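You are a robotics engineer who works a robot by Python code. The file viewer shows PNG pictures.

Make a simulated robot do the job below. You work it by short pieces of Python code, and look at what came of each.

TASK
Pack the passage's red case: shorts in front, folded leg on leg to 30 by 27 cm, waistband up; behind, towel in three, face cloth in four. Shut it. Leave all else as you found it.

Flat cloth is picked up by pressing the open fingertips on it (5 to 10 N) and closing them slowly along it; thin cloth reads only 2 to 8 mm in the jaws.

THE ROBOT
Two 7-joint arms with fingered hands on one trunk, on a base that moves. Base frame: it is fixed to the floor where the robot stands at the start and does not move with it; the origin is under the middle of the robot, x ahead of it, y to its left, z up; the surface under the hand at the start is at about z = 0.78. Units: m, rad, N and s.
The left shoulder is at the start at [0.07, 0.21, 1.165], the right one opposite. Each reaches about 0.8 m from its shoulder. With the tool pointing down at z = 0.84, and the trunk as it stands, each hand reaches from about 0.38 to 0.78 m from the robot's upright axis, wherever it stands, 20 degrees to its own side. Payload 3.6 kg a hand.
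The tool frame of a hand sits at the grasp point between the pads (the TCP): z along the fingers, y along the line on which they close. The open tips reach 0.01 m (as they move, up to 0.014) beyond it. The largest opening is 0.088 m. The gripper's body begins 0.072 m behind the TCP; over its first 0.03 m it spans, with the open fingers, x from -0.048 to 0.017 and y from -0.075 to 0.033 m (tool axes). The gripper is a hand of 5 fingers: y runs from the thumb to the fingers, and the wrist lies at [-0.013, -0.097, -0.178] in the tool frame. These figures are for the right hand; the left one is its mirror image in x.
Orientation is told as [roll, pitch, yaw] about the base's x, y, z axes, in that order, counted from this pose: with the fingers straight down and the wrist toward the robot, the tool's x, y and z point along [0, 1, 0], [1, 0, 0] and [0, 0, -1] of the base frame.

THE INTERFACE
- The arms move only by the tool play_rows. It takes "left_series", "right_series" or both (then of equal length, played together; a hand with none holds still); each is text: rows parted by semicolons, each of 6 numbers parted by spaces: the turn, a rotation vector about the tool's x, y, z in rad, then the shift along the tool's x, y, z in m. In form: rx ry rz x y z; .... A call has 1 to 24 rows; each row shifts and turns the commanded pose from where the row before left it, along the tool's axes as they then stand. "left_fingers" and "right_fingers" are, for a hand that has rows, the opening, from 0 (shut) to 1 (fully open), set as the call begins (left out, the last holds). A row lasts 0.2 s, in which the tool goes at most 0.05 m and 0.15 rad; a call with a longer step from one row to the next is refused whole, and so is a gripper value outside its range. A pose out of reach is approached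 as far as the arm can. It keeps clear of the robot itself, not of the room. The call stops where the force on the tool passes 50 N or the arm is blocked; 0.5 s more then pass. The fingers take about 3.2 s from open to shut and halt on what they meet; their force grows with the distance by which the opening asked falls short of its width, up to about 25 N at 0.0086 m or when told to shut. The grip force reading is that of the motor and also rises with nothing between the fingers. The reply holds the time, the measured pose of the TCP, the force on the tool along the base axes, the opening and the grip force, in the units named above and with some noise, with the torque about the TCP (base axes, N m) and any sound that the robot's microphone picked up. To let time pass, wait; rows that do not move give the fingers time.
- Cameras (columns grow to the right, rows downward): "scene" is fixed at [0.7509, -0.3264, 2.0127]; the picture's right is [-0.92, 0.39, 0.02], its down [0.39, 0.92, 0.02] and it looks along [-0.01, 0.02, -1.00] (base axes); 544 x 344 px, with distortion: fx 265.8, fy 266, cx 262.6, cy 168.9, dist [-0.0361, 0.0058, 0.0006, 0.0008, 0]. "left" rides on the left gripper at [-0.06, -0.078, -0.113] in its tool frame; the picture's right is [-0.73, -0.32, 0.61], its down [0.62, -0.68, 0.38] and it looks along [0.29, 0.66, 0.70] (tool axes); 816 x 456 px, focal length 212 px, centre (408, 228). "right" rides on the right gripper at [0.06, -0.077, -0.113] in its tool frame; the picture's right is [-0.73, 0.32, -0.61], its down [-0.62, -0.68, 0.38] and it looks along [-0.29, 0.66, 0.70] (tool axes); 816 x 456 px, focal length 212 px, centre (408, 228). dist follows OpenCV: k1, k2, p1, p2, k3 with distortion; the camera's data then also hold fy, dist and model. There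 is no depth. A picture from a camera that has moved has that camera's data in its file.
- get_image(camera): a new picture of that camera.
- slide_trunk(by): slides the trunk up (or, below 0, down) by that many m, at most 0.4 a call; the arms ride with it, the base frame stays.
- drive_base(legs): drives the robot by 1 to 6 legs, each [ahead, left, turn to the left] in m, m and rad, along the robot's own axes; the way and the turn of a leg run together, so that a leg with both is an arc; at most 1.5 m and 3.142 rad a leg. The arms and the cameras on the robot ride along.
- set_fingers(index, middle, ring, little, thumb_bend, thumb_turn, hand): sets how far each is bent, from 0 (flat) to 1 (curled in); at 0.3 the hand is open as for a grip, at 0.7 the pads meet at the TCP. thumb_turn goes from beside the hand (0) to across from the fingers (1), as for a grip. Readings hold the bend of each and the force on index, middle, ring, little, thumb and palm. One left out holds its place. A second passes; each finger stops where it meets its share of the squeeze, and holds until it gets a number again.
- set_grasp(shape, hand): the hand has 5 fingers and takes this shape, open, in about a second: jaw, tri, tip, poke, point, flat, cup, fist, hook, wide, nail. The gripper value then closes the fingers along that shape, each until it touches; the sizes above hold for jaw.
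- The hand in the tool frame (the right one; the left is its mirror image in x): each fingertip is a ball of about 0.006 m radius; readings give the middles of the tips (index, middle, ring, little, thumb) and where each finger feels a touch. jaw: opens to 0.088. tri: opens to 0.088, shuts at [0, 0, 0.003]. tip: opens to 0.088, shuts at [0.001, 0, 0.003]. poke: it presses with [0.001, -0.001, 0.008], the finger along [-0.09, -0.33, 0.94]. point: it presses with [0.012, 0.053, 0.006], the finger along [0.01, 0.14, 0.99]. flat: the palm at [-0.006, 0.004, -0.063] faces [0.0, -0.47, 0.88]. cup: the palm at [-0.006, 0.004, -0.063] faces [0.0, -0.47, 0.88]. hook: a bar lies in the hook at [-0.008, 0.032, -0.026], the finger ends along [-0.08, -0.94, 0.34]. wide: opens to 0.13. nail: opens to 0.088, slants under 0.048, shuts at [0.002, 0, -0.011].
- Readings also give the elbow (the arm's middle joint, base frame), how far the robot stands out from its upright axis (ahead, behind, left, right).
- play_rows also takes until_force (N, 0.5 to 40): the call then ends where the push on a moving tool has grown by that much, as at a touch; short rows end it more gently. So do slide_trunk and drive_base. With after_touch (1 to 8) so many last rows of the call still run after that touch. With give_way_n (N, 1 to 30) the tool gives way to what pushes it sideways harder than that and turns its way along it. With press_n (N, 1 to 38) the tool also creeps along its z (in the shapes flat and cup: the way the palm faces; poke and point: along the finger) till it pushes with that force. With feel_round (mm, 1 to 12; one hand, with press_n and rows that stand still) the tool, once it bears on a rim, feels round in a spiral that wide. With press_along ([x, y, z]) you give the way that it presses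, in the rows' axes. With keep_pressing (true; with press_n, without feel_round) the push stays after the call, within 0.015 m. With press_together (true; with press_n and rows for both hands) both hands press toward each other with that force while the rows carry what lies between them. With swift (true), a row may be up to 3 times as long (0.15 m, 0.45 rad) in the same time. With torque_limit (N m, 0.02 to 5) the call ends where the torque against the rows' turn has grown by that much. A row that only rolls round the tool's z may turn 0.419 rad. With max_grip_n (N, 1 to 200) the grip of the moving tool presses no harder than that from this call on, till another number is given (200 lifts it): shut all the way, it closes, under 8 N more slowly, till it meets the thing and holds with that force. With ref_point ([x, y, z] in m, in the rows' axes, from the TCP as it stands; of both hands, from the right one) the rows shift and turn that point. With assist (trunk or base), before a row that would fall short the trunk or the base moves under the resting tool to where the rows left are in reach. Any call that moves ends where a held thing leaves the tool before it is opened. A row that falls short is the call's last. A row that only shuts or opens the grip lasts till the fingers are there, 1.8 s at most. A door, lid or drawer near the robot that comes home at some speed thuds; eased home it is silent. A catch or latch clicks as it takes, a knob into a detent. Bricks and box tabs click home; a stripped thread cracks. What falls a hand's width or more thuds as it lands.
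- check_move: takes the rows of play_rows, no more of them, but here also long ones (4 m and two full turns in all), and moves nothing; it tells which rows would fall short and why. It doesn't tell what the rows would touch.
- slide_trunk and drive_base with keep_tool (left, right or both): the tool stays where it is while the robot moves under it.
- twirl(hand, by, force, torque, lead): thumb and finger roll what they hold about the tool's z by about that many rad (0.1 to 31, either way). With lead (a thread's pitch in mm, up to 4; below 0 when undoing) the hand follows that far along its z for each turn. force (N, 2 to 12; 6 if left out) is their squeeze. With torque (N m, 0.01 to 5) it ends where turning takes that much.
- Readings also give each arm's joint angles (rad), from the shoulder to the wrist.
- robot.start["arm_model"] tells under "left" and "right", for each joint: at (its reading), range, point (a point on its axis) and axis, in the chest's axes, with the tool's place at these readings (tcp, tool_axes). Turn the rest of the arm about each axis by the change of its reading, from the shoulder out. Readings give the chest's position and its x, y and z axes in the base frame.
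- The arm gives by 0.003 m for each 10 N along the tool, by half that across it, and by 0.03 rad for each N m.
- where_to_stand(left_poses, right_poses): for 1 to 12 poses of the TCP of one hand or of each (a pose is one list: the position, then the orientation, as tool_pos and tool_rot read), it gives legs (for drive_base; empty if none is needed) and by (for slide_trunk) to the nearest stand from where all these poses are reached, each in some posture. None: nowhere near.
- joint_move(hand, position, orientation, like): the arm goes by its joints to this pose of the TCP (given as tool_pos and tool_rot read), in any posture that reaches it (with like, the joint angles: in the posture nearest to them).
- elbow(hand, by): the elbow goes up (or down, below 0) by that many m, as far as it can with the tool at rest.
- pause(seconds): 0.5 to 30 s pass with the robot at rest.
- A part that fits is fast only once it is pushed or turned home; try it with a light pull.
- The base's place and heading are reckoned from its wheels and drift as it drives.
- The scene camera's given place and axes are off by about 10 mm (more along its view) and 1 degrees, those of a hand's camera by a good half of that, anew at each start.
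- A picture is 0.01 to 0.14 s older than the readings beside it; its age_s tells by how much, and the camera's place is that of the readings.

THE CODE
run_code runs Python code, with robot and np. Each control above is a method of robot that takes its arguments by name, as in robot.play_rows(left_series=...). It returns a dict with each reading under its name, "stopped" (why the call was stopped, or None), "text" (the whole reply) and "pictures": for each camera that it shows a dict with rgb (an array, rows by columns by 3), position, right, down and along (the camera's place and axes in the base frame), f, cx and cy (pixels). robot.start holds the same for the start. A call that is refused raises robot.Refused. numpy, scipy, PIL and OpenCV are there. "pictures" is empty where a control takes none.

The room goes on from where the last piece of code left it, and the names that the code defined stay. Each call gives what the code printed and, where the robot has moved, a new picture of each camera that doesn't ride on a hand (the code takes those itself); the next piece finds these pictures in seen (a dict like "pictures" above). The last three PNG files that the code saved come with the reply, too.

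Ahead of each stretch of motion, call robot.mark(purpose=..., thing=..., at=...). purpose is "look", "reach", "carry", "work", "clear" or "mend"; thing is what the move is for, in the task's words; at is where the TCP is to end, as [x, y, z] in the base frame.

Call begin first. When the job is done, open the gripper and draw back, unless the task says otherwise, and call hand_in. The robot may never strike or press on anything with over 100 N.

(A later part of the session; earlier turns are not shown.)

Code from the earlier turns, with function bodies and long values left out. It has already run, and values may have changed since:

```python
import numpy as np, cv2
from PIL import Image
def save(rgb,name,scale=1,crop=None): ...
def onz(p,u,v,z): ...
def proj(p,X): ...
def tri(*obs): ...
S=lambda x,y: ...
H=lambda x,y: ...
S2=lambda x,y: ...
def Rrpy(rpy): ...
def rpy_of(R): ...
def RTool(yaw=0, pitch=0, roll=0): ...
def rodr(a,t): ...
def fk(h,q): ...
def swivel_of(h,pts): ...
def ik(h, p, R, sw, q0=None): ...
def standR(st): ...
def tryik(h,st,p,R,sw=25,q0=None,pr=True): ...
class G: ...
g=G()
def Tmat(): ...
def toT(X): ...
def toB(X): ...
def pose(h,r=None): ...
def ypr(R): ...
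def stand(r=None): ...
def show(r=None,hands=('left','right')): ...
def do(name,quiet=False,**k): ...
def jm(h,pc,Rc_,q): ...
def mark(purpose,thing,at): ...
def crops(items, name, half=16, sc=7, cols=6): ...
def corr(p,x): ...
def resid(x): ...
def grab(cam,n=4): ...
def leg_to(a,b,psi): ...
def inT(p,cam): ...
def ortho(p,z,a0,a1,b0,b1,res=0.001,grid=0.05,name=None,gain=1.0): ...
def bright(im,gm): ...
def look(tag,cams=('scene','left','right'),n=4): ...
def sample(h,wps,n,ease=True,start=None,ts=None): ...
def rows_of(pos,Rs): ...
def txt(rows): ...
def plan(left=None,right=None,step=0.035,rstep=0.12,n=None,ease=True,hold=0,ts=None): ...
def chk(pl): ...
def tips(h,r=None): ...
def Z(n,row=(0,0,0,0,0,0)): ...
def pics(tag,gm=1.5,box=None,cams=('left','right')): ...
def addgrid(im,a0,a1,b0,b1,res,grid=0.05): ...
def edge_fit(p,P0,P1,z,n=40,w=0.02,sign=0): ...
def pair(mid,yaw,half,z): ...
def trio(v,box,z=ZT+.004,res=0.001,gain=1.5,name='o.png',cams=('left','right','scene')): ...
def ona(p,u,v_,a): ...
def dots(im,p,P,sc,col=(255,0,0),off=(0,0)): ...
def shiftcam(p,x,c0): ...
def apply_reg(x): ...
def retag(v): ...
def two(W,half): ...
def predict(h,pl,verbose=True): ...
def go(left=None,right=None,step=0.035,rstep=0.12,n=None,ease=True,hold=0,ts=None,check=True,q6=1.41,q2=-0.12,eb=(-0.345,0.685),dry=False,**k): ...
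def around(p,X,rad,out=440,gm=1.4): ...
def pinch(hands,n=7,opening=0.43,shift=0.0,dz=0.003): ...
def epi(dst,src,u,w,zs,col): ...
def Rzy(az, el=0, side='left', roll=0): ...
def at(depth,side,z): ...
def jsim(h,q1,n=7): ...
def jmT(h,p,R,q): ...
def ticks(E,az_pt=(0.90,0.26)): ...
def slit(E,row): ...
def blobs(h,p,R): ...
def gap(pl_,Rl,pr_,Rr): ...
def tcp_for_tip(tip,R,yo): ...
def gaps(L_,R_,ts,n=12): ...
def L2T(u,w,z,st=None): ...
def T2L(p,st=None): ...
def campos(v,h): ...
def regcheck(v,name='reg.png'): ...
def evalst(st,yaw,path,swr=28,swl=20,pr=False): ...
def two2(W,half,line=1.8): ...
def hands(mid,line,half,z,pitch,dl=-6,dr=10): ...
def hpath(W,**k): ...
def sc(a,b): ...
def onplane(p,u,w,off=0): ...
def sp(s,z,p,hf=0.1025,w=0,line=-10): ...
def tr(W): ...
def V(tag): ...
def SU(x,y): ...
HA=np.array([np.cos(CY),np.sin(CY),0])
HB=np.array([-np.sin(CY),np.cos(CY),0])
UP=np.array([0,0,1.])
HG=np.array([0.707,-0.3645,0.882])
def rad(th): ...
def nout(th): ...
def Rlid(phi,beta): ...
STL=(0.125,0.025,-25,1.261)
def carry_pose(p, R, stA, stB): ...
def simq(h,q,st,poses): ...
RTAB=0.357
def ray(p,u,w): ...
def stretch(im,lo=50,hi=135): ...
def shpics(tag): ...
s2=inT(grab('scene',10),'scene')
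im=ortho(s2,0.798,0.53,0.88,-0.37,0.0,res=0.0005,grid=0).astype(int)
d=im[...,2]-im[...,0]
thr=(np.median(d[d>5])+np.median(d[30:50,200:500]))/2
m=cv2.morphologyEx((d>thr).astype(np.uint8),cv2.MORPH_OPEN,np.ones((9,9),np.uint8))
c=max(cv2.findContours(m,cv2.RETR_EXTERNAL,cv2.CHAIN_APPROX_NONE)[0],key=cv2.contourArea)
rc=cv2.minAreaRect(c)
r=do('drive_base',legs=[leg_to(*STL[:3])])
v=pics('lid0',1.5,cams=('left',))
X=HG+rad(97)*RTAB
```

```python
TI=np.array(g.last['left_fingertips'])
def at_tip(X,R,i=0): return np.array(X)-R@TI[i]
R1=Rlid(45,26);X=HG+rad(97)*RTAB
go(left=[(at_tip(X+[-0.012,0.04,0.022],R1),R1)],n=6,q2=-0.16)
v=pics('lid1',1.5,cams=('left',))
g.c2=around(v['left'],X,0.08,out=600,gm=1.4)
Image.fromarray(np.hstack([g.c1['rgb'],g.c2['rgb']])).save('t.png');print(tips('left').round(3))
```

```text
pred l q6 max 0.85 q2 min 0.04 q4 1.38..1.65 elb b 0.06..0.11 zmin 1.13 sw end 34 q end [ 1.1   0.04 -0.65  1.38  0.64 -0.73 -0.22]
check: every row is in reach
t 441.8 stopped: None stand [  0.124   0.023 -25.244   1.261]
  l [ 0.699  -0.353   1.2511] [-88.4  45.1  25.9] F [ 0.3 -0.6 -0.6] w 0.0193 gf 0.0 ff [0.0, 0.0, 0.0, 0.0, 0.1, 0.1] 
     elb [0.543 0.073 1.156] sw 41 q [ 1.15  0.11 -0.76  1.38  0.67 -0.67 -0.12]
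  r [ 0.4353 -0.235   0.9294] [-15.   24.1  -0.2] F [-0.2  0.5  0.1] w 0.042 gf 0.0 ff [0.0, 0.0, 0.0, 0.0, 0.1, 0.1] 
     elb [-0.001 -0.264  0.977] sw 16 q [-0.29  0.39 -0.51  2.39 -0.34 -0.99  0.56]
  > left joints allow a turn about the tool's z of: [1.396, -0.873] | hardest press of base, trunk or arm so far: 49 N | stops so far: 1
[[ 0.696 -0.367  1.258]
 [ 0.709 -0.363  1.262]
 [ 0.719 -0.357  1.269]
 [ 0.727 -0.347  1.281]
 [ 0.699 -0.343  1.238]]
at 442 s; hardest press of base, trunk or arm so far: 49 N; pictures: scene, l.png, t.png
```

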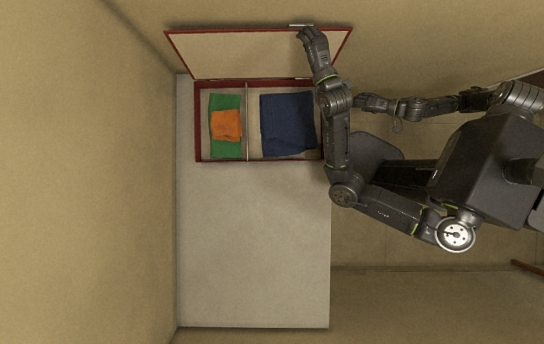

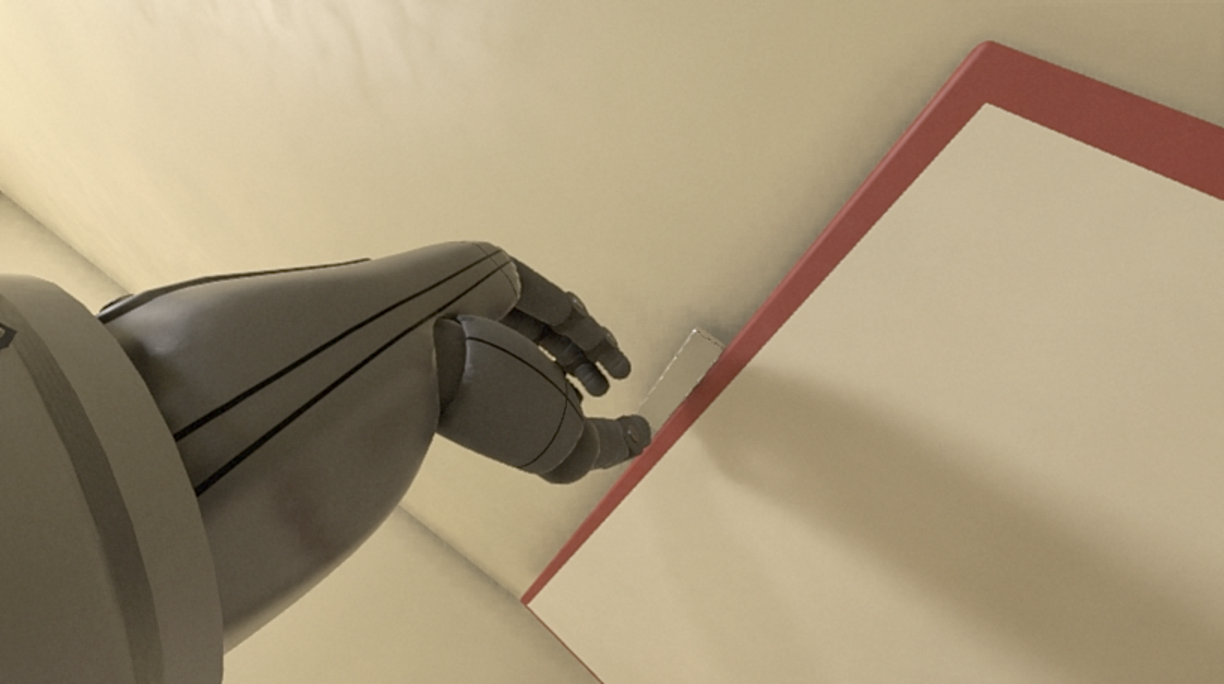

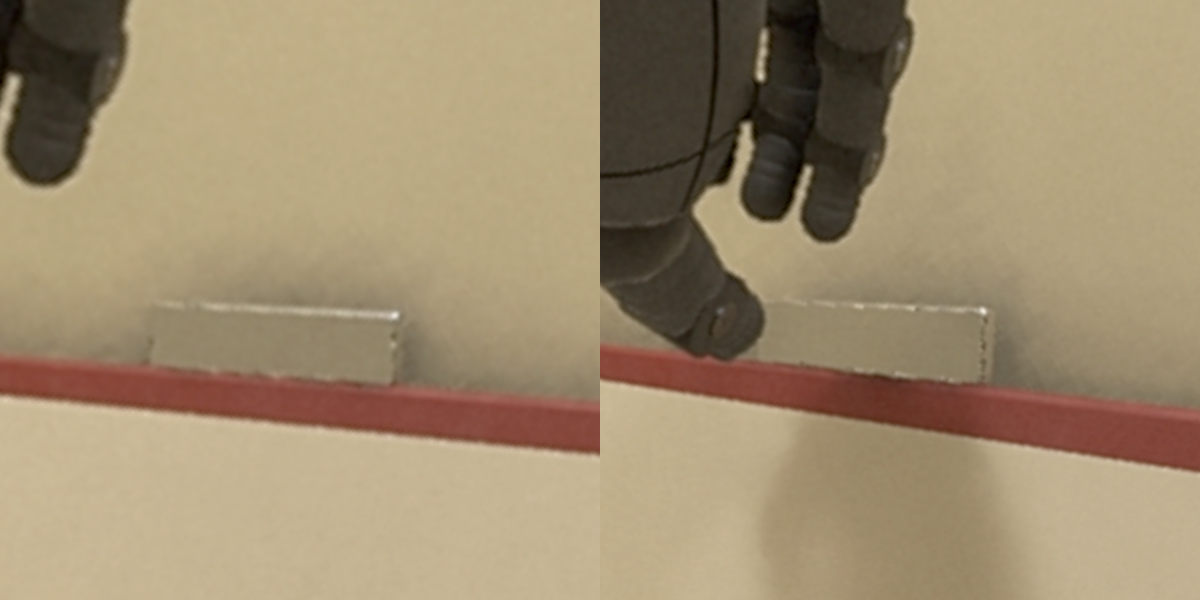

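```python
a,b=V('lid0')['left'],V('lid1')['left']
print('lining corner',tri((a,*H(914,153)),(b,*H(986,102))))
print('lid corner',tri((a,*H(917,119)),(b,*H(991,41))))
print('tab near top',tri((g.c1,393,315),(g.c2,385,313)),'root',tri((g.c1,391,383),(g.c2,380,384)))
print('far corner',tri((a,*H(562,547)),(b,*H(521,601))))
# same corner from the scene camera and this hand camera
scn=V('sh6')['scene']
print('with scene',tri((b,*H(991,41)),(scn,*SU(1422,126))),tri((g.c2,388,311),(scn,*SU(1145,104))))
for nm,pt in (('index',(618,366)),('thumb',(637,432))):
    print(nm,np.ravel(proj(b,tips('left')[0 if nm=='index' else 4]))*1.5,pt)
```

```text
lining corner (array([ 0.569 , -0.3979,  1.2059]), [0.0003, 0.0003])
lid corner (array([ 0.5574, -0.4018,  1.2147]), [0.0006, 0.0006])
tab near top (array([ 0.6794, -0.401 ,  1.2345]), [0.0001, 0.0001]) root (array([ 0.6781, -0.3962,  1.2184]), [0.0002, 0.0002])
far corner (array([ 1.1057, -0.376 ,  1.2166]), [0.0002, 0.0002])
with scene (array([ 0.5513, -0.4144,  1.2128]), [0.0021, 0.0021]) (array([ 0.676 , -0.4049,  1.2367]), [0.0045, 0.0045])
index [618.4996 360.4234] (618, 366)
thumb [633.9049 423.5766] (637, 432)
at 442 s; hardest press of base, trunk or arm so far: 49 N; pictures: none, as the robot has not moved
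```

```python
go(left=[(at_tip([0.700,-0.392,1.253],R1),R1),(at_tip([0.702,-0.405,1.249],R1),R1),(at_tip([0.702,-0.4052,1.232],R1),R1)],n=12,ease=False,q2=-0.16,until_force=3)
print(tips('left')[[0,1,4]].round(4),g.last['left_finger forces'])
v=pics('lid2',1.5,cams=('left',))
g.c2=around(v['left'],tips('left')[0],0.06,out=700,gm=1.4);Image.fromarray(g.c2['rgb']).save('t.png')
```

```text
pred l q6 max 0.66 q2 min 0.00 q4 1.19..1.36 elb b 0.04..0.07 zmin 1.16 sw end 41 q end [ 1.17  0.01 -0.79  1.19  0.66 -0.56 -0.16]
check: every row is in reach
t 444.9 stopped: stopped in row 12 (left hand): the force on the tool changed by as much as was asked; the commanded pose now lies on the row's line, as far along as the tool got stand [  0.124   0.023 -25.244   1.261]
  l [ 0.7047 -0.3909  1.2345] [-87.8  45.1  25.9] F [-0.5 -0.9  2. ] w 0.0187 gf 0.1 ff [2.0, 0.0, 0.0, 0.0, 0.0, 0.0] 
     elb [0.531 0.042 1.165] sw 41 q [ 1.18  0.   -0.78  1.19  0.65 -0.57 -0.16]
  r [ 0.4352 -0.2351  0.9295] [-15.   24.1  -0.2] F [-0.   0.3  0.3] w 0.042 gf 0.0 ff [0.0, 0.0, 0.0, 0.1, 0.0, 0.1] 
     elb [-0.001 -0.264  0.977] sw 16 q [-0.29  0.39 -0.51  2.39 -0.34 -0.99  0.56]
  > left joints allow a turn about the tool's z of: [1.047, -0.524] | hardest press of base, trunk or arm so far: 49 N | stops so far: 1 | stopped in row 12 (left hand): the force on the tool changed by as much as was asked; the commanded pose now lies on the row's line, as far along as the tool got
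[[ 0.7025 -0.4067  1.2422]
 [ 0.7144 -0.4006  1.2456]
 [ 0.7049 -0.3805  1.2216]] [2.0, 0.0, 0.0, 0.0, 0.0, 0.0]
at 445 s; hardest press of base, trunk or arm so far: 49 N; pictures: scene, l.png, t.png
```

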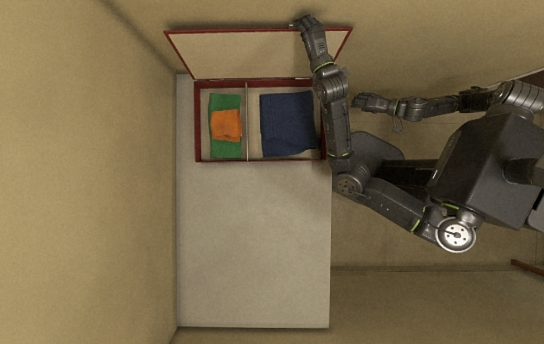

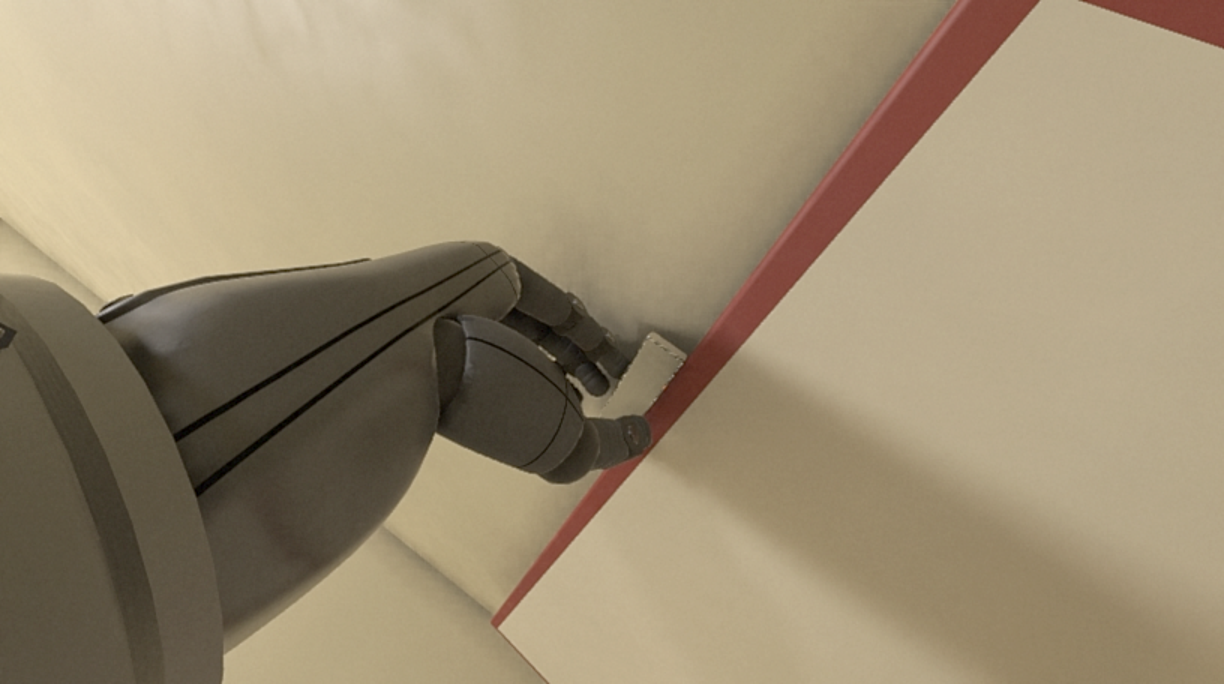

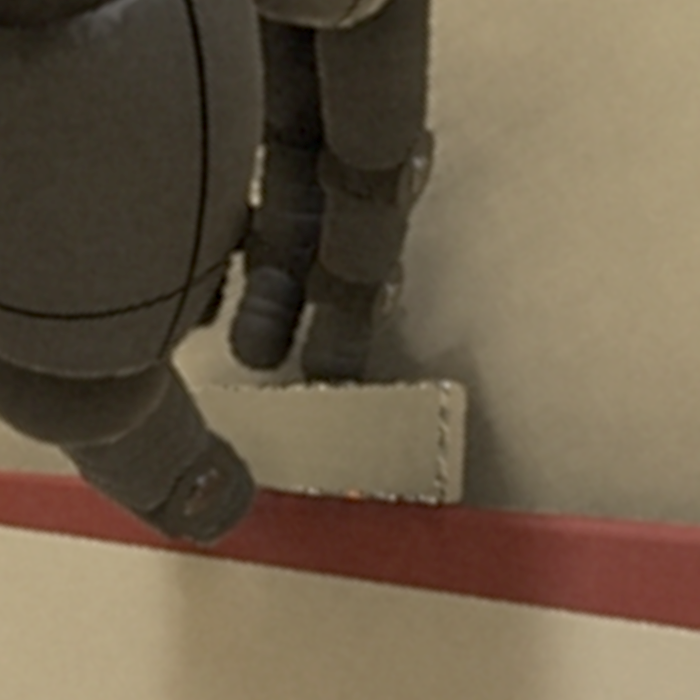

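```python
import inspect
print(HG,HA,HB,UP,RTAB,R1,TI)
show()
```

```text
[ 0.707  -0.3645  0.882 ] [0.9995 0.0314 0.    ] [-0.0314  0.9995  0.    ] [0. 0. 1.] 0.357 [[ 0.8886  0.0222  0.4581]
 [ 0.3381 -0.7068 -0.6215]
 [ 0.31    0.7071 -0.6355]] [[-0.0051  0.015   0.0032]
 [ 0.0087  0.0149  0.0034]
 [ 0.0226  0.0157  0.    ]
 [ 0.036   0.0169 -0.01  ]
 [-0.0002 -0.0165  0.0018]]
t 444.9 stopped: stopped in row 12 (left hand): the force on the tool changed by as much as was asked; the commanded pose now lies on the row's line, as far along as the tool got stand [  0.124   0.023 -25.244   1.261]
  l [ 0.7047 -0.3909  1.2345] [-87.8  45.1  25.9] F [-0.5 -0.9  2. ] w 0.0187 gf 0.1 ff [2.0, 0.0, 0.0, 0.0, 0.0, 0.0] 
     elb [0.531 0.042 1.165] sw 41 q [ 1.18  0.   -0.78  1.19  0.65 -0.57 -0.16]
  r [ 0.4352 -0.2351  0.9295] [-15.   24.1  -0.2] F [-0.   0.3  0.3] w 0.042 gf 0.0 ff [0.0, 0.0, 0.0, 0.1, 0.0, 0.1] 
     elb [-0.001 -0.264  0.977] sw 16 q [-0.29  0.39 -0.51  2.39 -0.34 -0.99  0.56]
  > left joints allow a turn about the tool's z of: [1.047, -0.524] | hardest press of base, trunk or arm so far: 49 N | stops so far: 1 | stopped in row 12 (left hand): the force on the tool changed by as much as was asked; the commanded pose now lies on the row's line, as far along as the tool got
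at 445 s; hardest press of base, trunk or arm so far: 49 N; pictures: none, as the robot has not moved
```

```python
v=look('lid0')
save(bright(v['scene']['rgb'],1.2),'s.png',2.5)
save(bright(v['left']['rgb'],1.4),'l.png',1.5)
save(bright(v['right']['rgb'],1.4),'r.png',1.5)
print(tips('left'))
```

```text
[[ 0.7025 -0.4067  1.2422]
 [ 0.7144 -0.4006  1.2456]
 [ 0.7252 -0.3943  1.2526]
 [ 0.7325 -0.3843  1.2639]
 [ 0.7049 -0.3805  1.2216]]
at 445 s; hardest press of base, trunk or arm so far: 49 N; pictures: s.png, l.png, r.png
```

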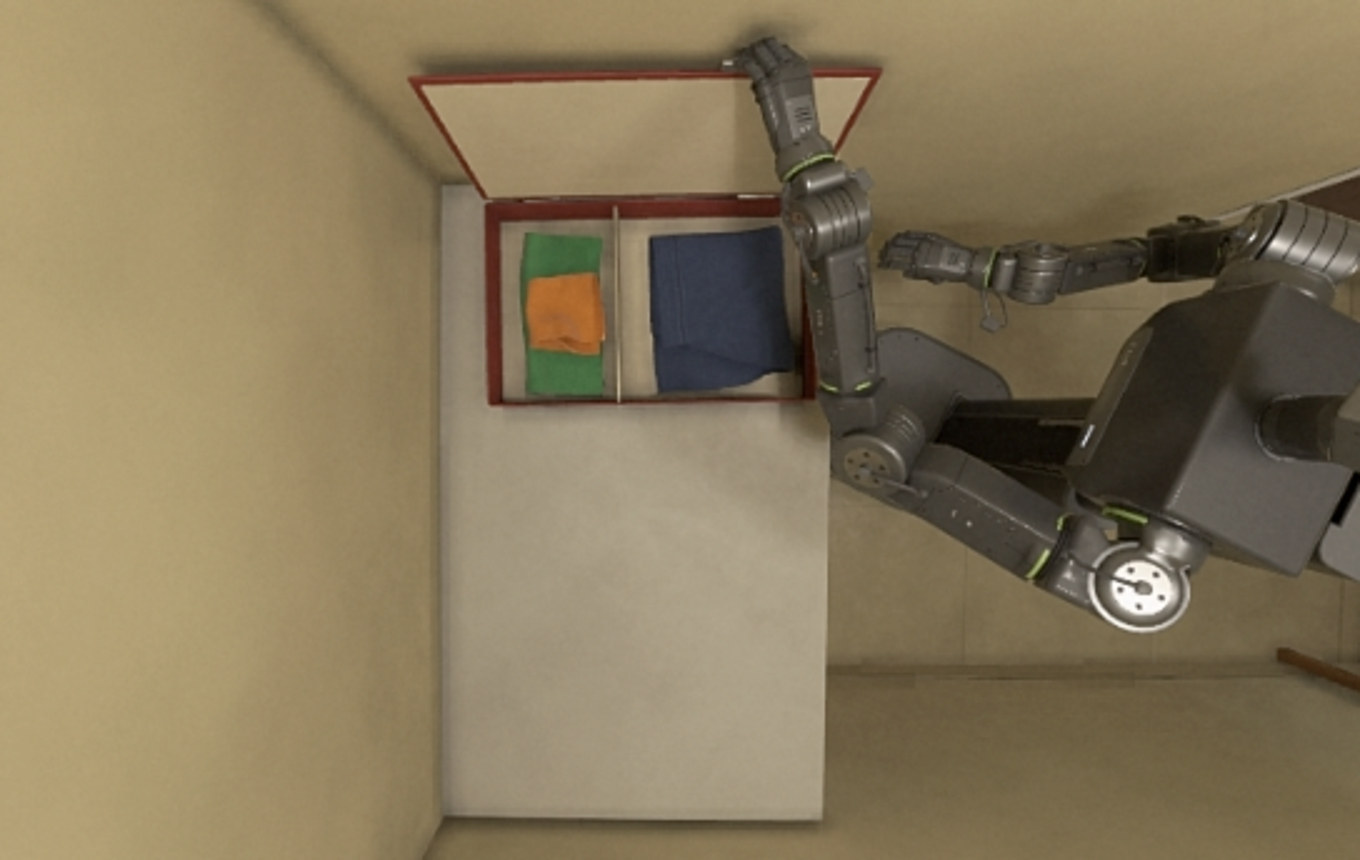

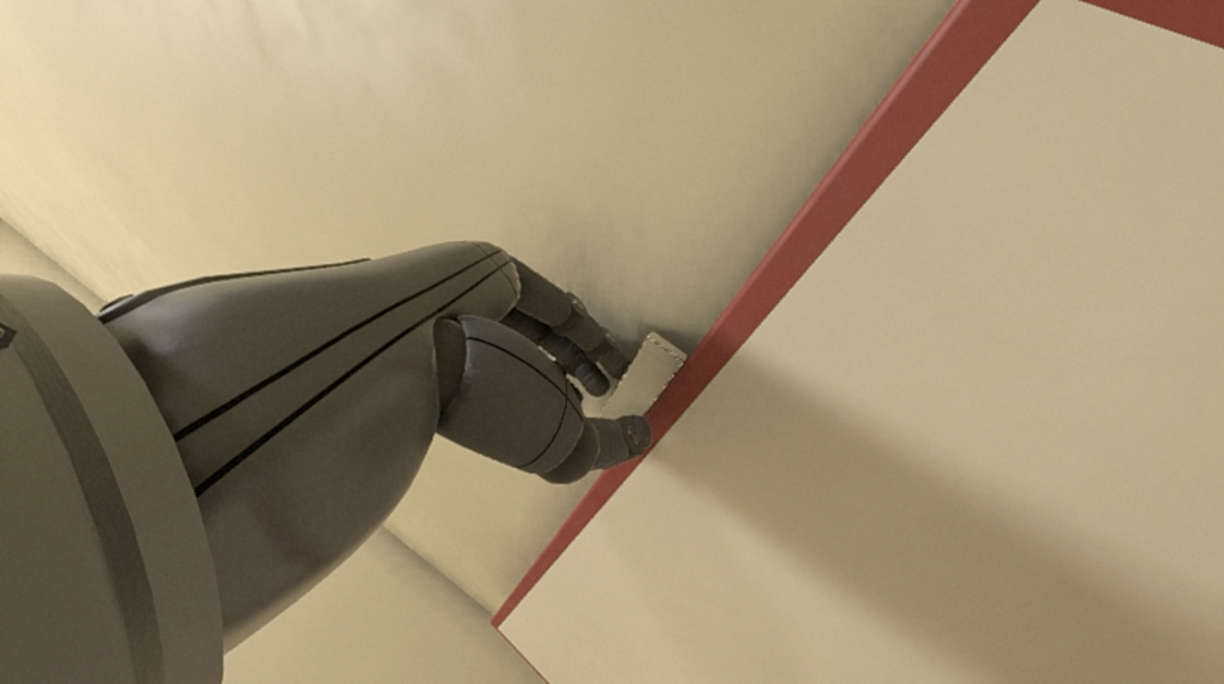

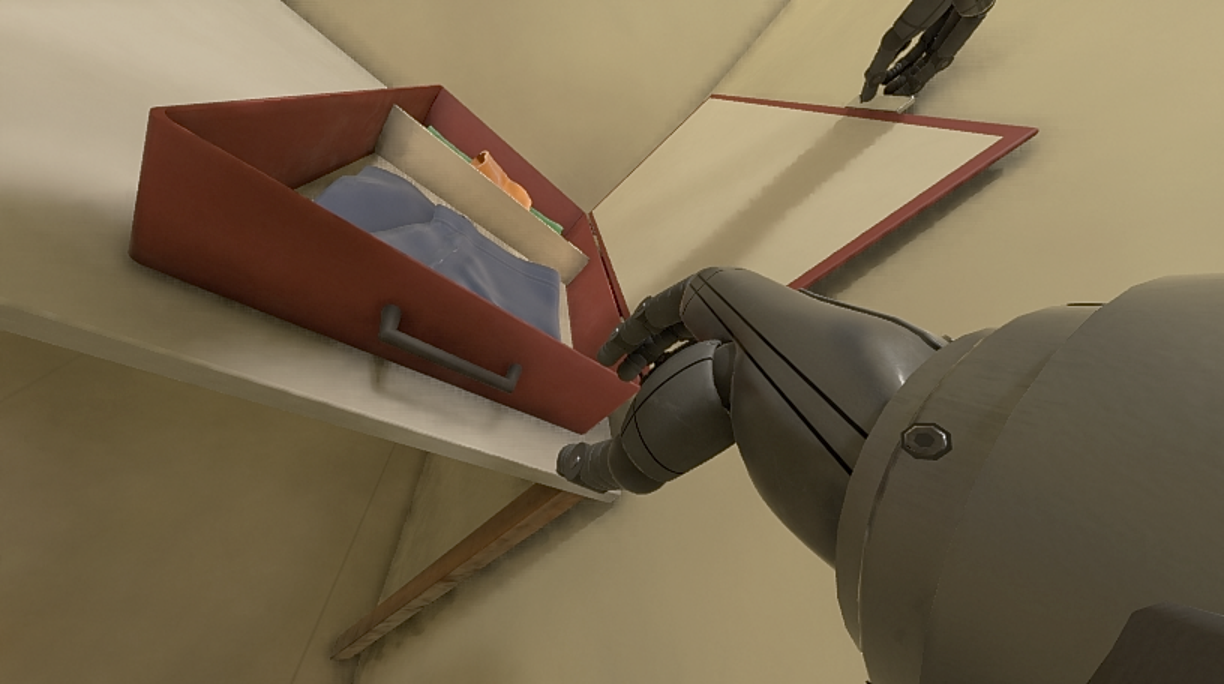

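```python
p,R=pose('left')
def thr(X,H0=None):
    H0=HG if H0 is None else H0
    d=np.array(X)-H0; return np.degrees(np.arctan2(d@UP,d@HB)),np.hypot(d@UP,d@HB),d@HA
T=tips('left');print([np.round(thr(x),3) for x in T])
th0,r0,a0=thr(T[0])
W=[(p+(rad(t)-rad(th0))*r0,R1) for t in (th0-2.5,th0-5)]
mark('work','lid of the red case',W[-1][0])
dn=(R.T@np.array([0,0,-1.])).round(4).tolist()
r=go(left=W,n=10,q2=-0.16,press_n=4,press_along=dn)
print(tips('left'))
v=look('lid1')
save(bright(v['left']['rgb'],1.4),'l.png',1.5)
save(bright(v['right']['rgb'],1.4),'r.png',1.5)
```

```text
[array([96.66 ,  0.363, -0.006]), array([95.7  ,  0.365,  0.006]), array([94.677,  0.372,  0.017]), array([93.087,  0.382,  0.025]), array([92.683,  0.34 , -0.003])]
 pred l q6 max 0.63 q2 min 0.01 q4 1.20..1.34 elb b 0.04..0.07 zmin 1.15 sw end 41 q end [ 1.14  0.09 -0.77  1.34  0.67 -0.63 -0.14]
check: every row is in reach
t 447.3 stopped: None stand [  0.123   0.024 -25.244   1.261]
  l [ 0.7039 -0.3585  1.2367] [-88.1  45.   26.2] F [ 0.1 -1.6  6.1] w 0.0187 gf 0.0 ff [6.3, 0.1, 0.0, 0.0, 0.0, 0.0] 
     elb [0.539 0.07  1.152] sw 41 q [ 1.14  0.09 -0.77  1.34  0.66 -0.63 -0.14]
  r [ 0.435  -0.2347  0.9296] [-15.   24.1  -0.2] F [-0.1  0.4  0.1] w 0.042 gf 0.0 ff [0.0, 0.1, 0.0, 0.1, 0.0, 0.0] 
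     elb [-0.    -0.264  0.977] sw 16 q [-0.29  0.39 -0.51  2.39 -0.34 -0.99  0.56]
  > left joints allow a turn about the tool's z of: [1.396, -0.698] | hardest press of base, trunk or arm so far: 49 N | stops so far: 1
[[ 0.7011 -0.3738  1.2432]
 [ 0.7135 -0.3682  1.2478]
 [ 0.7243 -0.3619  1.2549]
 [ 0.7315 -0.352   1.2662]
 [ 0.7041 -0.348   1.2238]]
at 447 s; hardest press of base, trunk or arm so far: 49 N; pictures: scene, l.png, r.png
```

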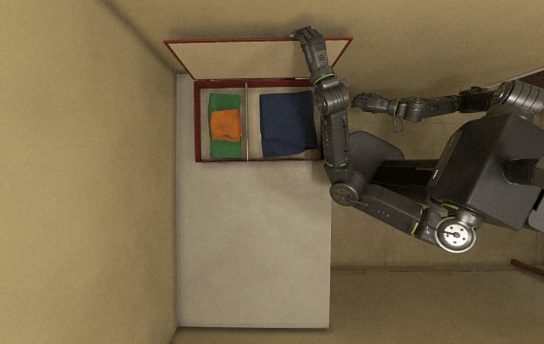

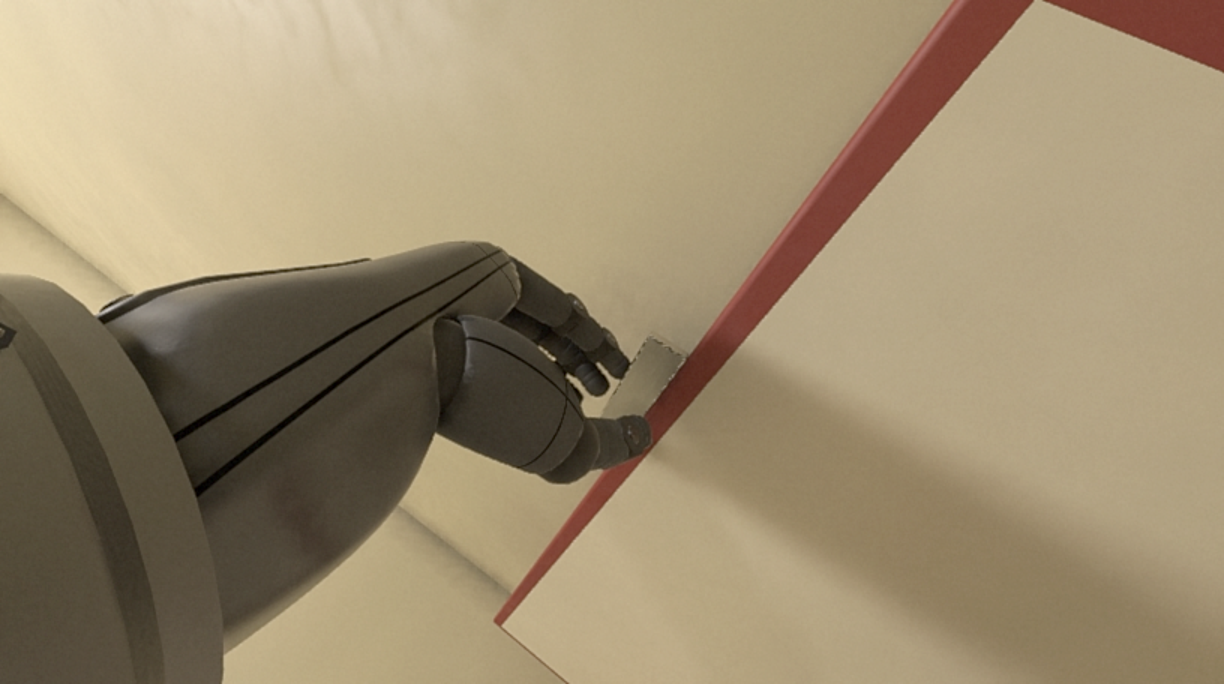

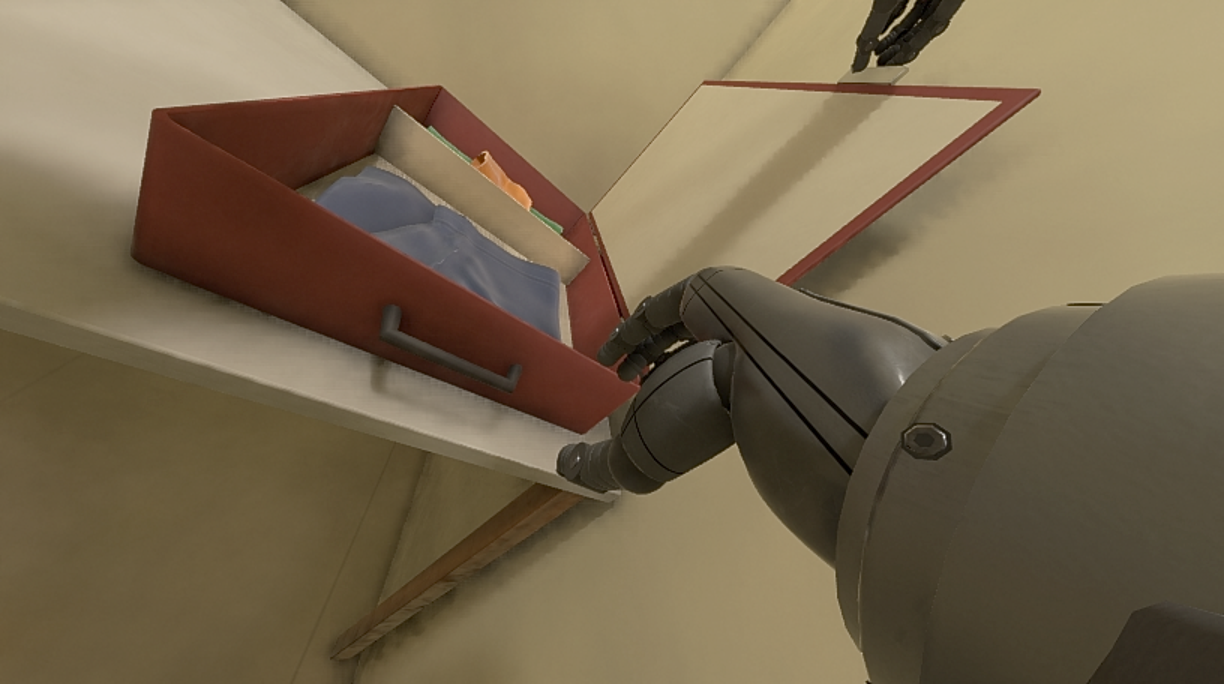

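```python
p,R=pose('left')
T=tips('left');th0,r0,a0=thr(T[0]);print(th0,r0)
ths=np.linspace(th0,80,5)[1:]
W=[(p+(rad(t)-rad(th0))*r0,R1) for t in ths]
mark('work','lid of the red case',W[-1][0])
dn=(R.T@(-rad(86))).round(4).tolist()
r=go(left=W,n=12,hold=3,q2=-0.16,press_n=4,press_along=dn)
T=tips('left');print([np.round(thr(x),3) for x in T])
v=look('lid2')
save(bright(v['left']['rgb'],1.4),'l.png',1.5)
save(bright(v['right']['rgb'],1.4),'r.png',1.5)
```

```text
91.45044235089323 0.3613502342960576
 pred l q6 max 0.70 q2 min 0.10 q4 1.36..1.62 elb b 0.07..0.13 zmin 1.13 sw end 43 q end [ 1.03  0.29 -0.72  1.62  0.72 -0.7  -0.11]
check: every row is in reach
t 450.7 stopped: None stand [  0.125   0.024 -25.241   1.261]
  l [ 0.7026 -0.2861  1.2289] [-88.6  45.   26.1] F [-0.5 -1.   0.3] w 0.0195 gf 0.1 ff [0.1, 0.1, 0.0, 0.1, 0.5, 0.0] 
     elb [0.548 0.136 1.127] sw 43 q [ 1.03  0.3  -0.72  1.62  0.73 -0.7  -0.12]
  r [ 0.4355 -0.2346  0.9295] [-15.   24.1  -0.2] F [0.1 0.1 0.5] w 0.042 gf 0.0 ff [0.1, 0.1, 0.0, 0.0, 0.0, 0.0] 
     elb [-0.001 -0.264  0.977] sw 16 q [-0.29  0.39 -0.51  2.39 -0.34 -0.99  0.56]
  > left joints allow a turn about the tool's z of: [2.967, -1.047] | hardest press of base, trunk or arm so far: 49 N | stops so far: 1
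[array([79.77 ,  0.36 , -0.006]), array([79.177,  0.364,  0.007]), array([78.499,  0.373,  0.018]), array([77.437,  0.386,  0.026]), array([75.088,  0.346, -0.001])]
at 451 s; hardest press of base, trunk or arm so far: 49 N; pictures: scene, l.png, r.png
```

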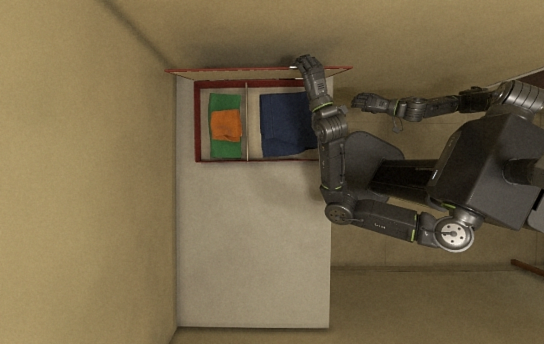

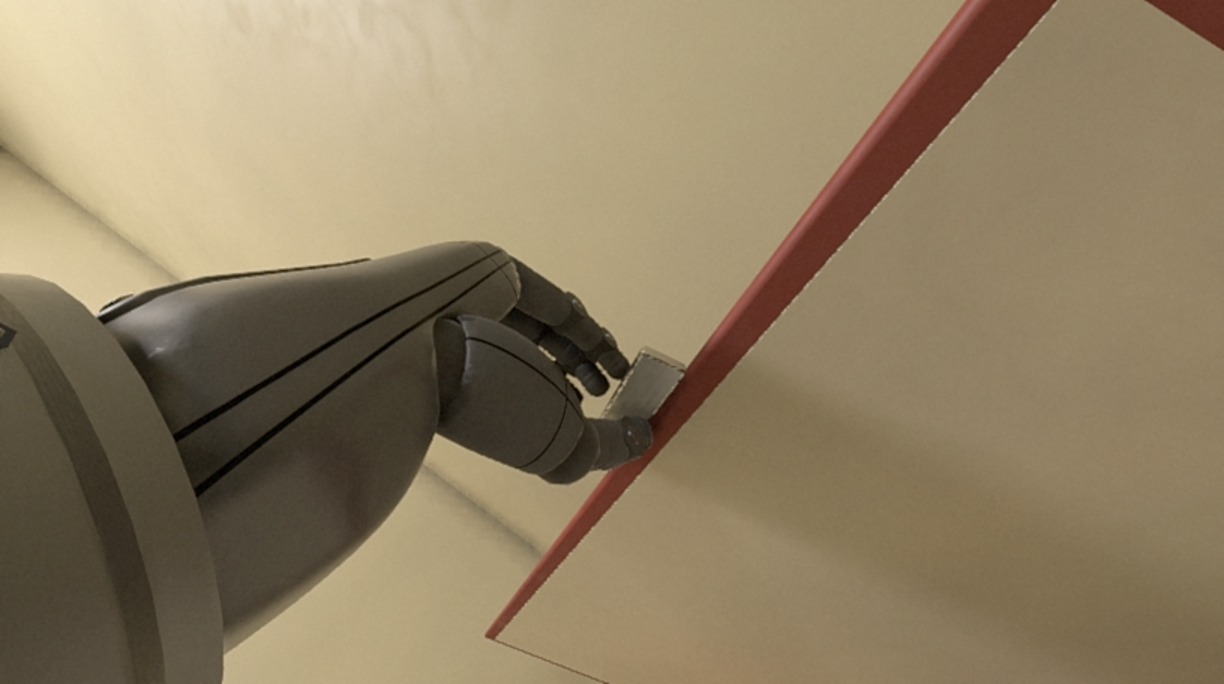

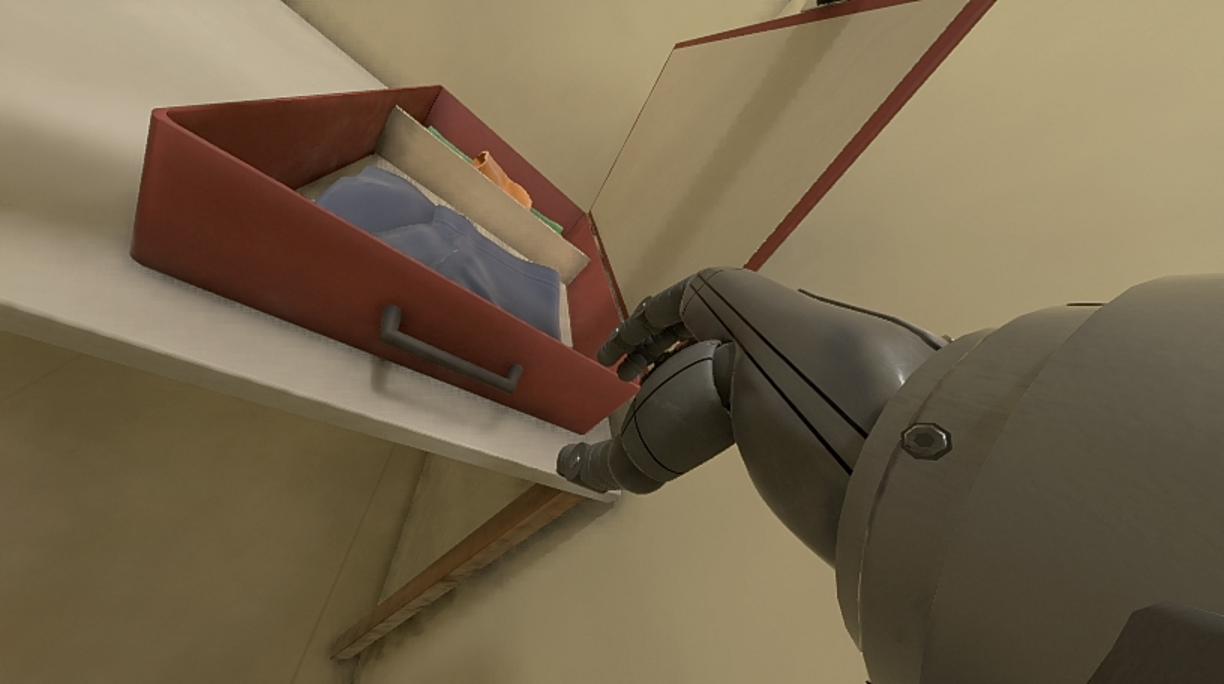

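```python
HG2=HG+np.array([0,0.003,0])
T=tips('left');print(thr(T[4],HG2), T[4])
def thumbpose(th,r,phi,beta=26,da=0.0,ty=-0.0195):
    R=Rlid(phi,beta);X=HG2+rad(th)*r-nout(th)*0.009+HA*da
    return X-R@np.array([-0.0002,ty,0.0018]),R
for ph1,be in ((50,26),(55,26),(60,26),(55,32),(60,35)):
    W=[]
    ths=np.linspace(76,12,17)[1:]
    for t in ths:
        s=(76-t)/(76-12)
        W.append(thumbpose(t,0.346-0.007*min(1,s*3),45+(ph1-45)*s,26+(be-26)*s))
    print(ph1,be)
    pl=plan(W,None,n=24)
    o=predict('left',pl,verbose=True);chk(pl)
    print(o[::3,[0,1,2,4,5,6,7,8,9,10,11,12,13]].round(2))
```

```text
(np.float64(75.56901912533382), np.float64(0.34491444000402316), np.float64(-0.0012985906360323911)) [ 0.703  -0.2756  1.216 ]
50 26
 pred l q6 max 0.70 q2 min 0.32 q4 1.65..1.96 elb b 0.14..0.37 zmin 1.09 sw end 95 q end [ 0.71  1.08 -1.34  1.7   0.97  0.47 -0.19]
check: every row is in reach
[[ 0.55  0.14  1.12  1.01  0.32 -0.71  1.65  0.74 -0.7  -0.12  0.63 -0.09  1.28]
 [ 0.54  0.18  1.11  0.94  0.42 -0.68  1.75  0.77 -0.69 -0.12  0.63 -0.06  1.26]
 [ 0.53  0.23  1.1   0.83  0.55 -0.65  1.86  0.83 -0.62 -0.14  0.63 -0.01  1.24]
 [ 0.51  0.28  1.09  0.7   0.7  -0.62  1.94  0.91 -0.49 -0.19  0.62  0.03  1.2 ]
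 [ 0.49  0.33  1.1   0.57  0.87 -0.65  1.96  1.04 -0.29 -0.29  0.62  0.07  1.15]
 [ 0.49  0.37  1.13  0.64  1.06 -0.93  1.93  1.24  0.03 -0.42  0.62  0.11  1.1 ]
 [ 0.49  0.37  1.15  0.74  1.12 -1.22  1.85  1.1   0.28 -0.28  0.62  0.13  1.06]
 [ 0.49  0.37  1.14  0.72  1.1  -1.31  1.75  1.01  0.41 -0.21  0.62  0.14  1.01]]
55 26
 pred l q6 max 0.70 q2 min 0.32 q4 1.65..1.96 elb b 0.14..0.37 zmin 1.09 sw end 94 q end [ 0.64  1.05 -1.29  1.65  0.91  0.57 -0.13]
check: every row is in reach
[[ 0.55  0.14  1.12  1.01  0.32 -0.71  1.65  0.74 -0.7  -0.12  0.63 -0.09  1.28]
 [ 0.54  0.18  1.11  0.94  0.42 -0.68  1.75  0.77 -0.68 -0.12  0.63 -0.06  1.26]
 [ 0.53  0.23  1.09  0.82  0.55 -0.64  1.86  0.82 -0.6  -0.14  0.63 -0.01  1.23]
 [ 0.51  0.28  1.09  0.68  0.71 -0.62  1.94  0.91 -0.45 -0.19  0.62  0.03  1.19]
 [ 0.49  0.33  1.1   0.56  0.88 -0.67  1.96  1.06 -0.21 -0.3   0.62  0.08  1.15]
 [ 0.49  0.37  1.14  0.67  1.07 -1.01  1.91  1.17  0.14 -0.33  0.62  0.11  1.09]
 [ 0.49  0.37  1.14  0.69  1.1  -1.19  1.82  1.03  0.36 -0.2   0.62  0.13  1.04]
 [ 0.49  0.37  1.13  0.66  1.08 -1.26  1.71  0.95  0.5  -0.15  0.62  0.15  1.  ]]
60 26
 pred l q6 max 0.70 q2 min 0.32 q4 1.60..1.95 elb b 0.14..0.37 zmin 1.08 sw end 93 q end [ 0.58  1.02 -1.23  1.6   0.87  0.66 -0.08]
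check: every row is in reach
[[ 0.55  0.14  1.12  1.01  0.32 -0.71  1.65  0.74 -0.7  -0.12  0.63 -0.09  1.28]
 [ 0.54  0.18  1.11  0.93  0.42 -0.68  1.76  0.77 -0.67 -0.12  0.63 -0.06  1.26]
 [ 0.53  0.23  1.09  0.81  0.55 -0.64  1.86  0.82 -0.58 -0.14  0.63 -0.01  1.23]
 [ 0.51  0.28  1.08  0.66  0.71 -0.61  1.93  0.91 -0.41 -0.2   0.62  0.03  1.19]
 [ 0.49  0.34  1.1   0.56  0.89 -0.69  1.95  1.07 -0.14 -0.3   0.62  0.08  1.14]
 [ 0.49  0.37  1.14  0.65  1.07 -1.01  1.89  1.1   0.23 -0.25  0.62  0.11  1.08]
 [ 0.48  0.37  1.13  0.63  1.08 -1.15  1.79  0.97  0.44 -0.15  0.62  0.14  1.03]
 [ 0.48  0.37  1.12  0.6   1.05 -1.21  1.67  0.9   0.59 -0.1   0.62  0.15  0.98]]
55 32
 pred l q6 max 0.70 q2 min 0.32 q4 1.65..1.98 elb b 0.14..0.37 zmin 1.08 sw end 80 q end [ 0.33  0.96 -0.88  1.7   0.78  0.44 -0.2 ]
check: every row is in reach
[[ 0.55  0.14  1.12  1.01  0.32 -0.71  1.65  0.73 -0.7  -0.12  0.63 -0.09  1.28]
 [ 0.54  0.18  1.11  0.93  0.42 -0.68  1.76  0.74 -0.68 -0.11  0.63 -0.06  1.26]
 [ 0.53  0.22  1.09  0.81  0.54 -0.64  1.87  0.77 -0.61 -0.12  0.62 -0.01  1.23]
 [ 0.51  0.28  1.08  0.65  0.68 -0.6   1.96  0.81 -0.47 -0.15  0.62  0.03  1.19]
 [ 0.48  0.33  1.08  0.49  0.82 -0.59  1.98  0.86 -0.26 -0.2   0.61  0.07  1.14]
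 [ 0.46  0.36  1.09  0.39  0.94 -0.65  1.95  0.9  -0.01 -0.24  0.61  0.11  1.09]
 [ 0.46  0.37  1.1   0.35  0.99 -0.77  1.86  0.87  0.21 -0.23  0.61  0.13  1.04]
 [ 0.45  0.37  1.09  0.33  0.98 -0.85  1.76  0.81  0.37 -0.21  0.61  0.14  1.  ]]
60 35
 pred l q6 max 0.70 q2 min 0.32 q4 1.65..1.99 elb b 0.14..0.37 zmin 1.06 sw end 73 q end [ 0.2   0.87 -0.73  1.66  0.68  0.49 -0.17]
check: every row is in reach
[[ 0.55  0.14  1.12  1.01  0.32 -0.71  1.65  0.73 -0.7  -0.12  0.63 -0.09  1.28]
 [ 0.54  0.18  1.11  0.92  0.42 -0.67  1.76  0.73 -0.67 -0.11  0.62 -0.06  1.26]
 [ 0.53  0.22  1.09  0.79  0.54 -0.63  1.88  0.74 -0.59 -0.11  0.62 -0.01  1.23]
 [ 0.5   0.28  1.07  0.62  0.67 -0.58  1.96  0.76 -0.44 -0.13  0.61  0.03  1.19]
 [ 0.47  0.32  1.07  0.44  0.79 -0.55  1.99  0.78 -0.22 -0.16  0.61  0.07  1.13]
 [ 0.45  0.35  1.07  0.31  0.88 -0.57  1.94  0.78  0.03 -0.19  0.6   0.11  1.08]
 [ 0.44  0.37  1.07  0.24  0.91 -0.64  1.85  0.75  0.25 -0.19  0.6   0.13  1.02]
 [ 0.43  0.36  1.06  0.21  0.9  -0.7   1.73  0.71  0.42 -0.18  0.6   0.14  0.98]]
at 451 s; hardest press of base, trunk or arm so far: 49 N; pictures: scene
```

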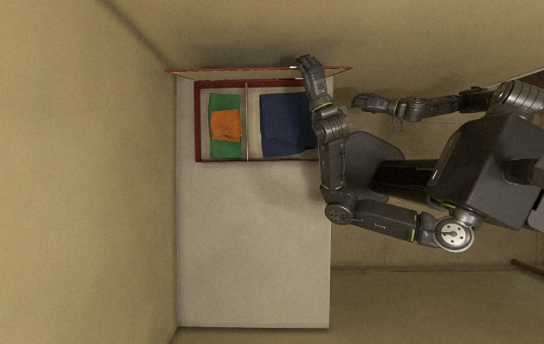

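```python
W=[]
for t in np.linspace(76.5,12,25)[1:]:
    s=(76.5-t)/(76.5-12)
    W.append(thumbpose(t,0.345-0.005*min(1,s*3),45+10*s,26+4*s,da=0.002*s))
mark('work','lid of the red case',W[-1][0])
r=go(left=W,n=24,q2=-0.16,left_fingers=0.28)
T=tips('left');print(T,[np.round(thr(x,HG2),3) for x in T])
v=look('lid3')
save(bright(v['left']['rgb'],1.4),'l.png',1.5)
save(bright(v['right']['rgb'],1.4),'r.png',1.5)
save(bright(v['scene']['rgb'],1.2),'s.png',2.5)
```

```text
pred l q6 max 0.70 q2 min 0.32 q4 1.65..1.97 elb b 0.14..0.37 zmin 1.08 sw end 86 q end [ 0.44  1.   -1.02  1.67  0.84  0.49 -0.18]
check: every row is in reach
t 456.0 stopped: None stand [  0.124   0.025 -25.241   1.261]
  l [ 0.6975 -0.0348  0.9604] [-88.4  54.8  30.1] F [-0.5 -0.1 -1.9] w 0.0241 gf 0.1 ff [0.0, 0.1, 0.0, 0.0, 2.8, 0.0] 
     elb [0.462 0.368 1.098] sw 85 q [ 0.42  1.   -1.    1.67  0.8   0.48 -0.15]
  r [ 0.4359 -0.2335  0.9296] [-15.   24.   -0.3] F [0.1 0.  0.5] w 0.042 gf 0.0 ff [0.0, 0.0, 0.0, 0.0, 0.0, 0.1] 
     elb [-0.    -0.264  0.977] sw 16 q [-0.29  0.39 -0.51  2.38 -0.34 -0.99  0.56]
  > left joints allow a turn about the tool's z of: [4.014, -2.618] | hardest press of base, trunk or arm so far: 49 N | stops so far: 1
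[[ 0.6953 -0.0499  0.9717]
 [ 0.7068 -0.0437  0.9762]
 [ 0.7171 -0.0363  0.9826]
 [ 0.7241 -0.0237  0.9914]
 [ 0.6989 -0.0265  0.9436]] [array([16.047,  0.324, -0.002]), array([16.523,  0.331,  0.01 ]), array([17.214,  0.34 ,  0.02 ]), array([17.973,  0.354,  0.028]), array([10.411,  0.341,  0.002])]
at 456 s; hardest press of base, trunk or arm so far: 49 N; pictures: scene, l.png, r.png, s.png
```

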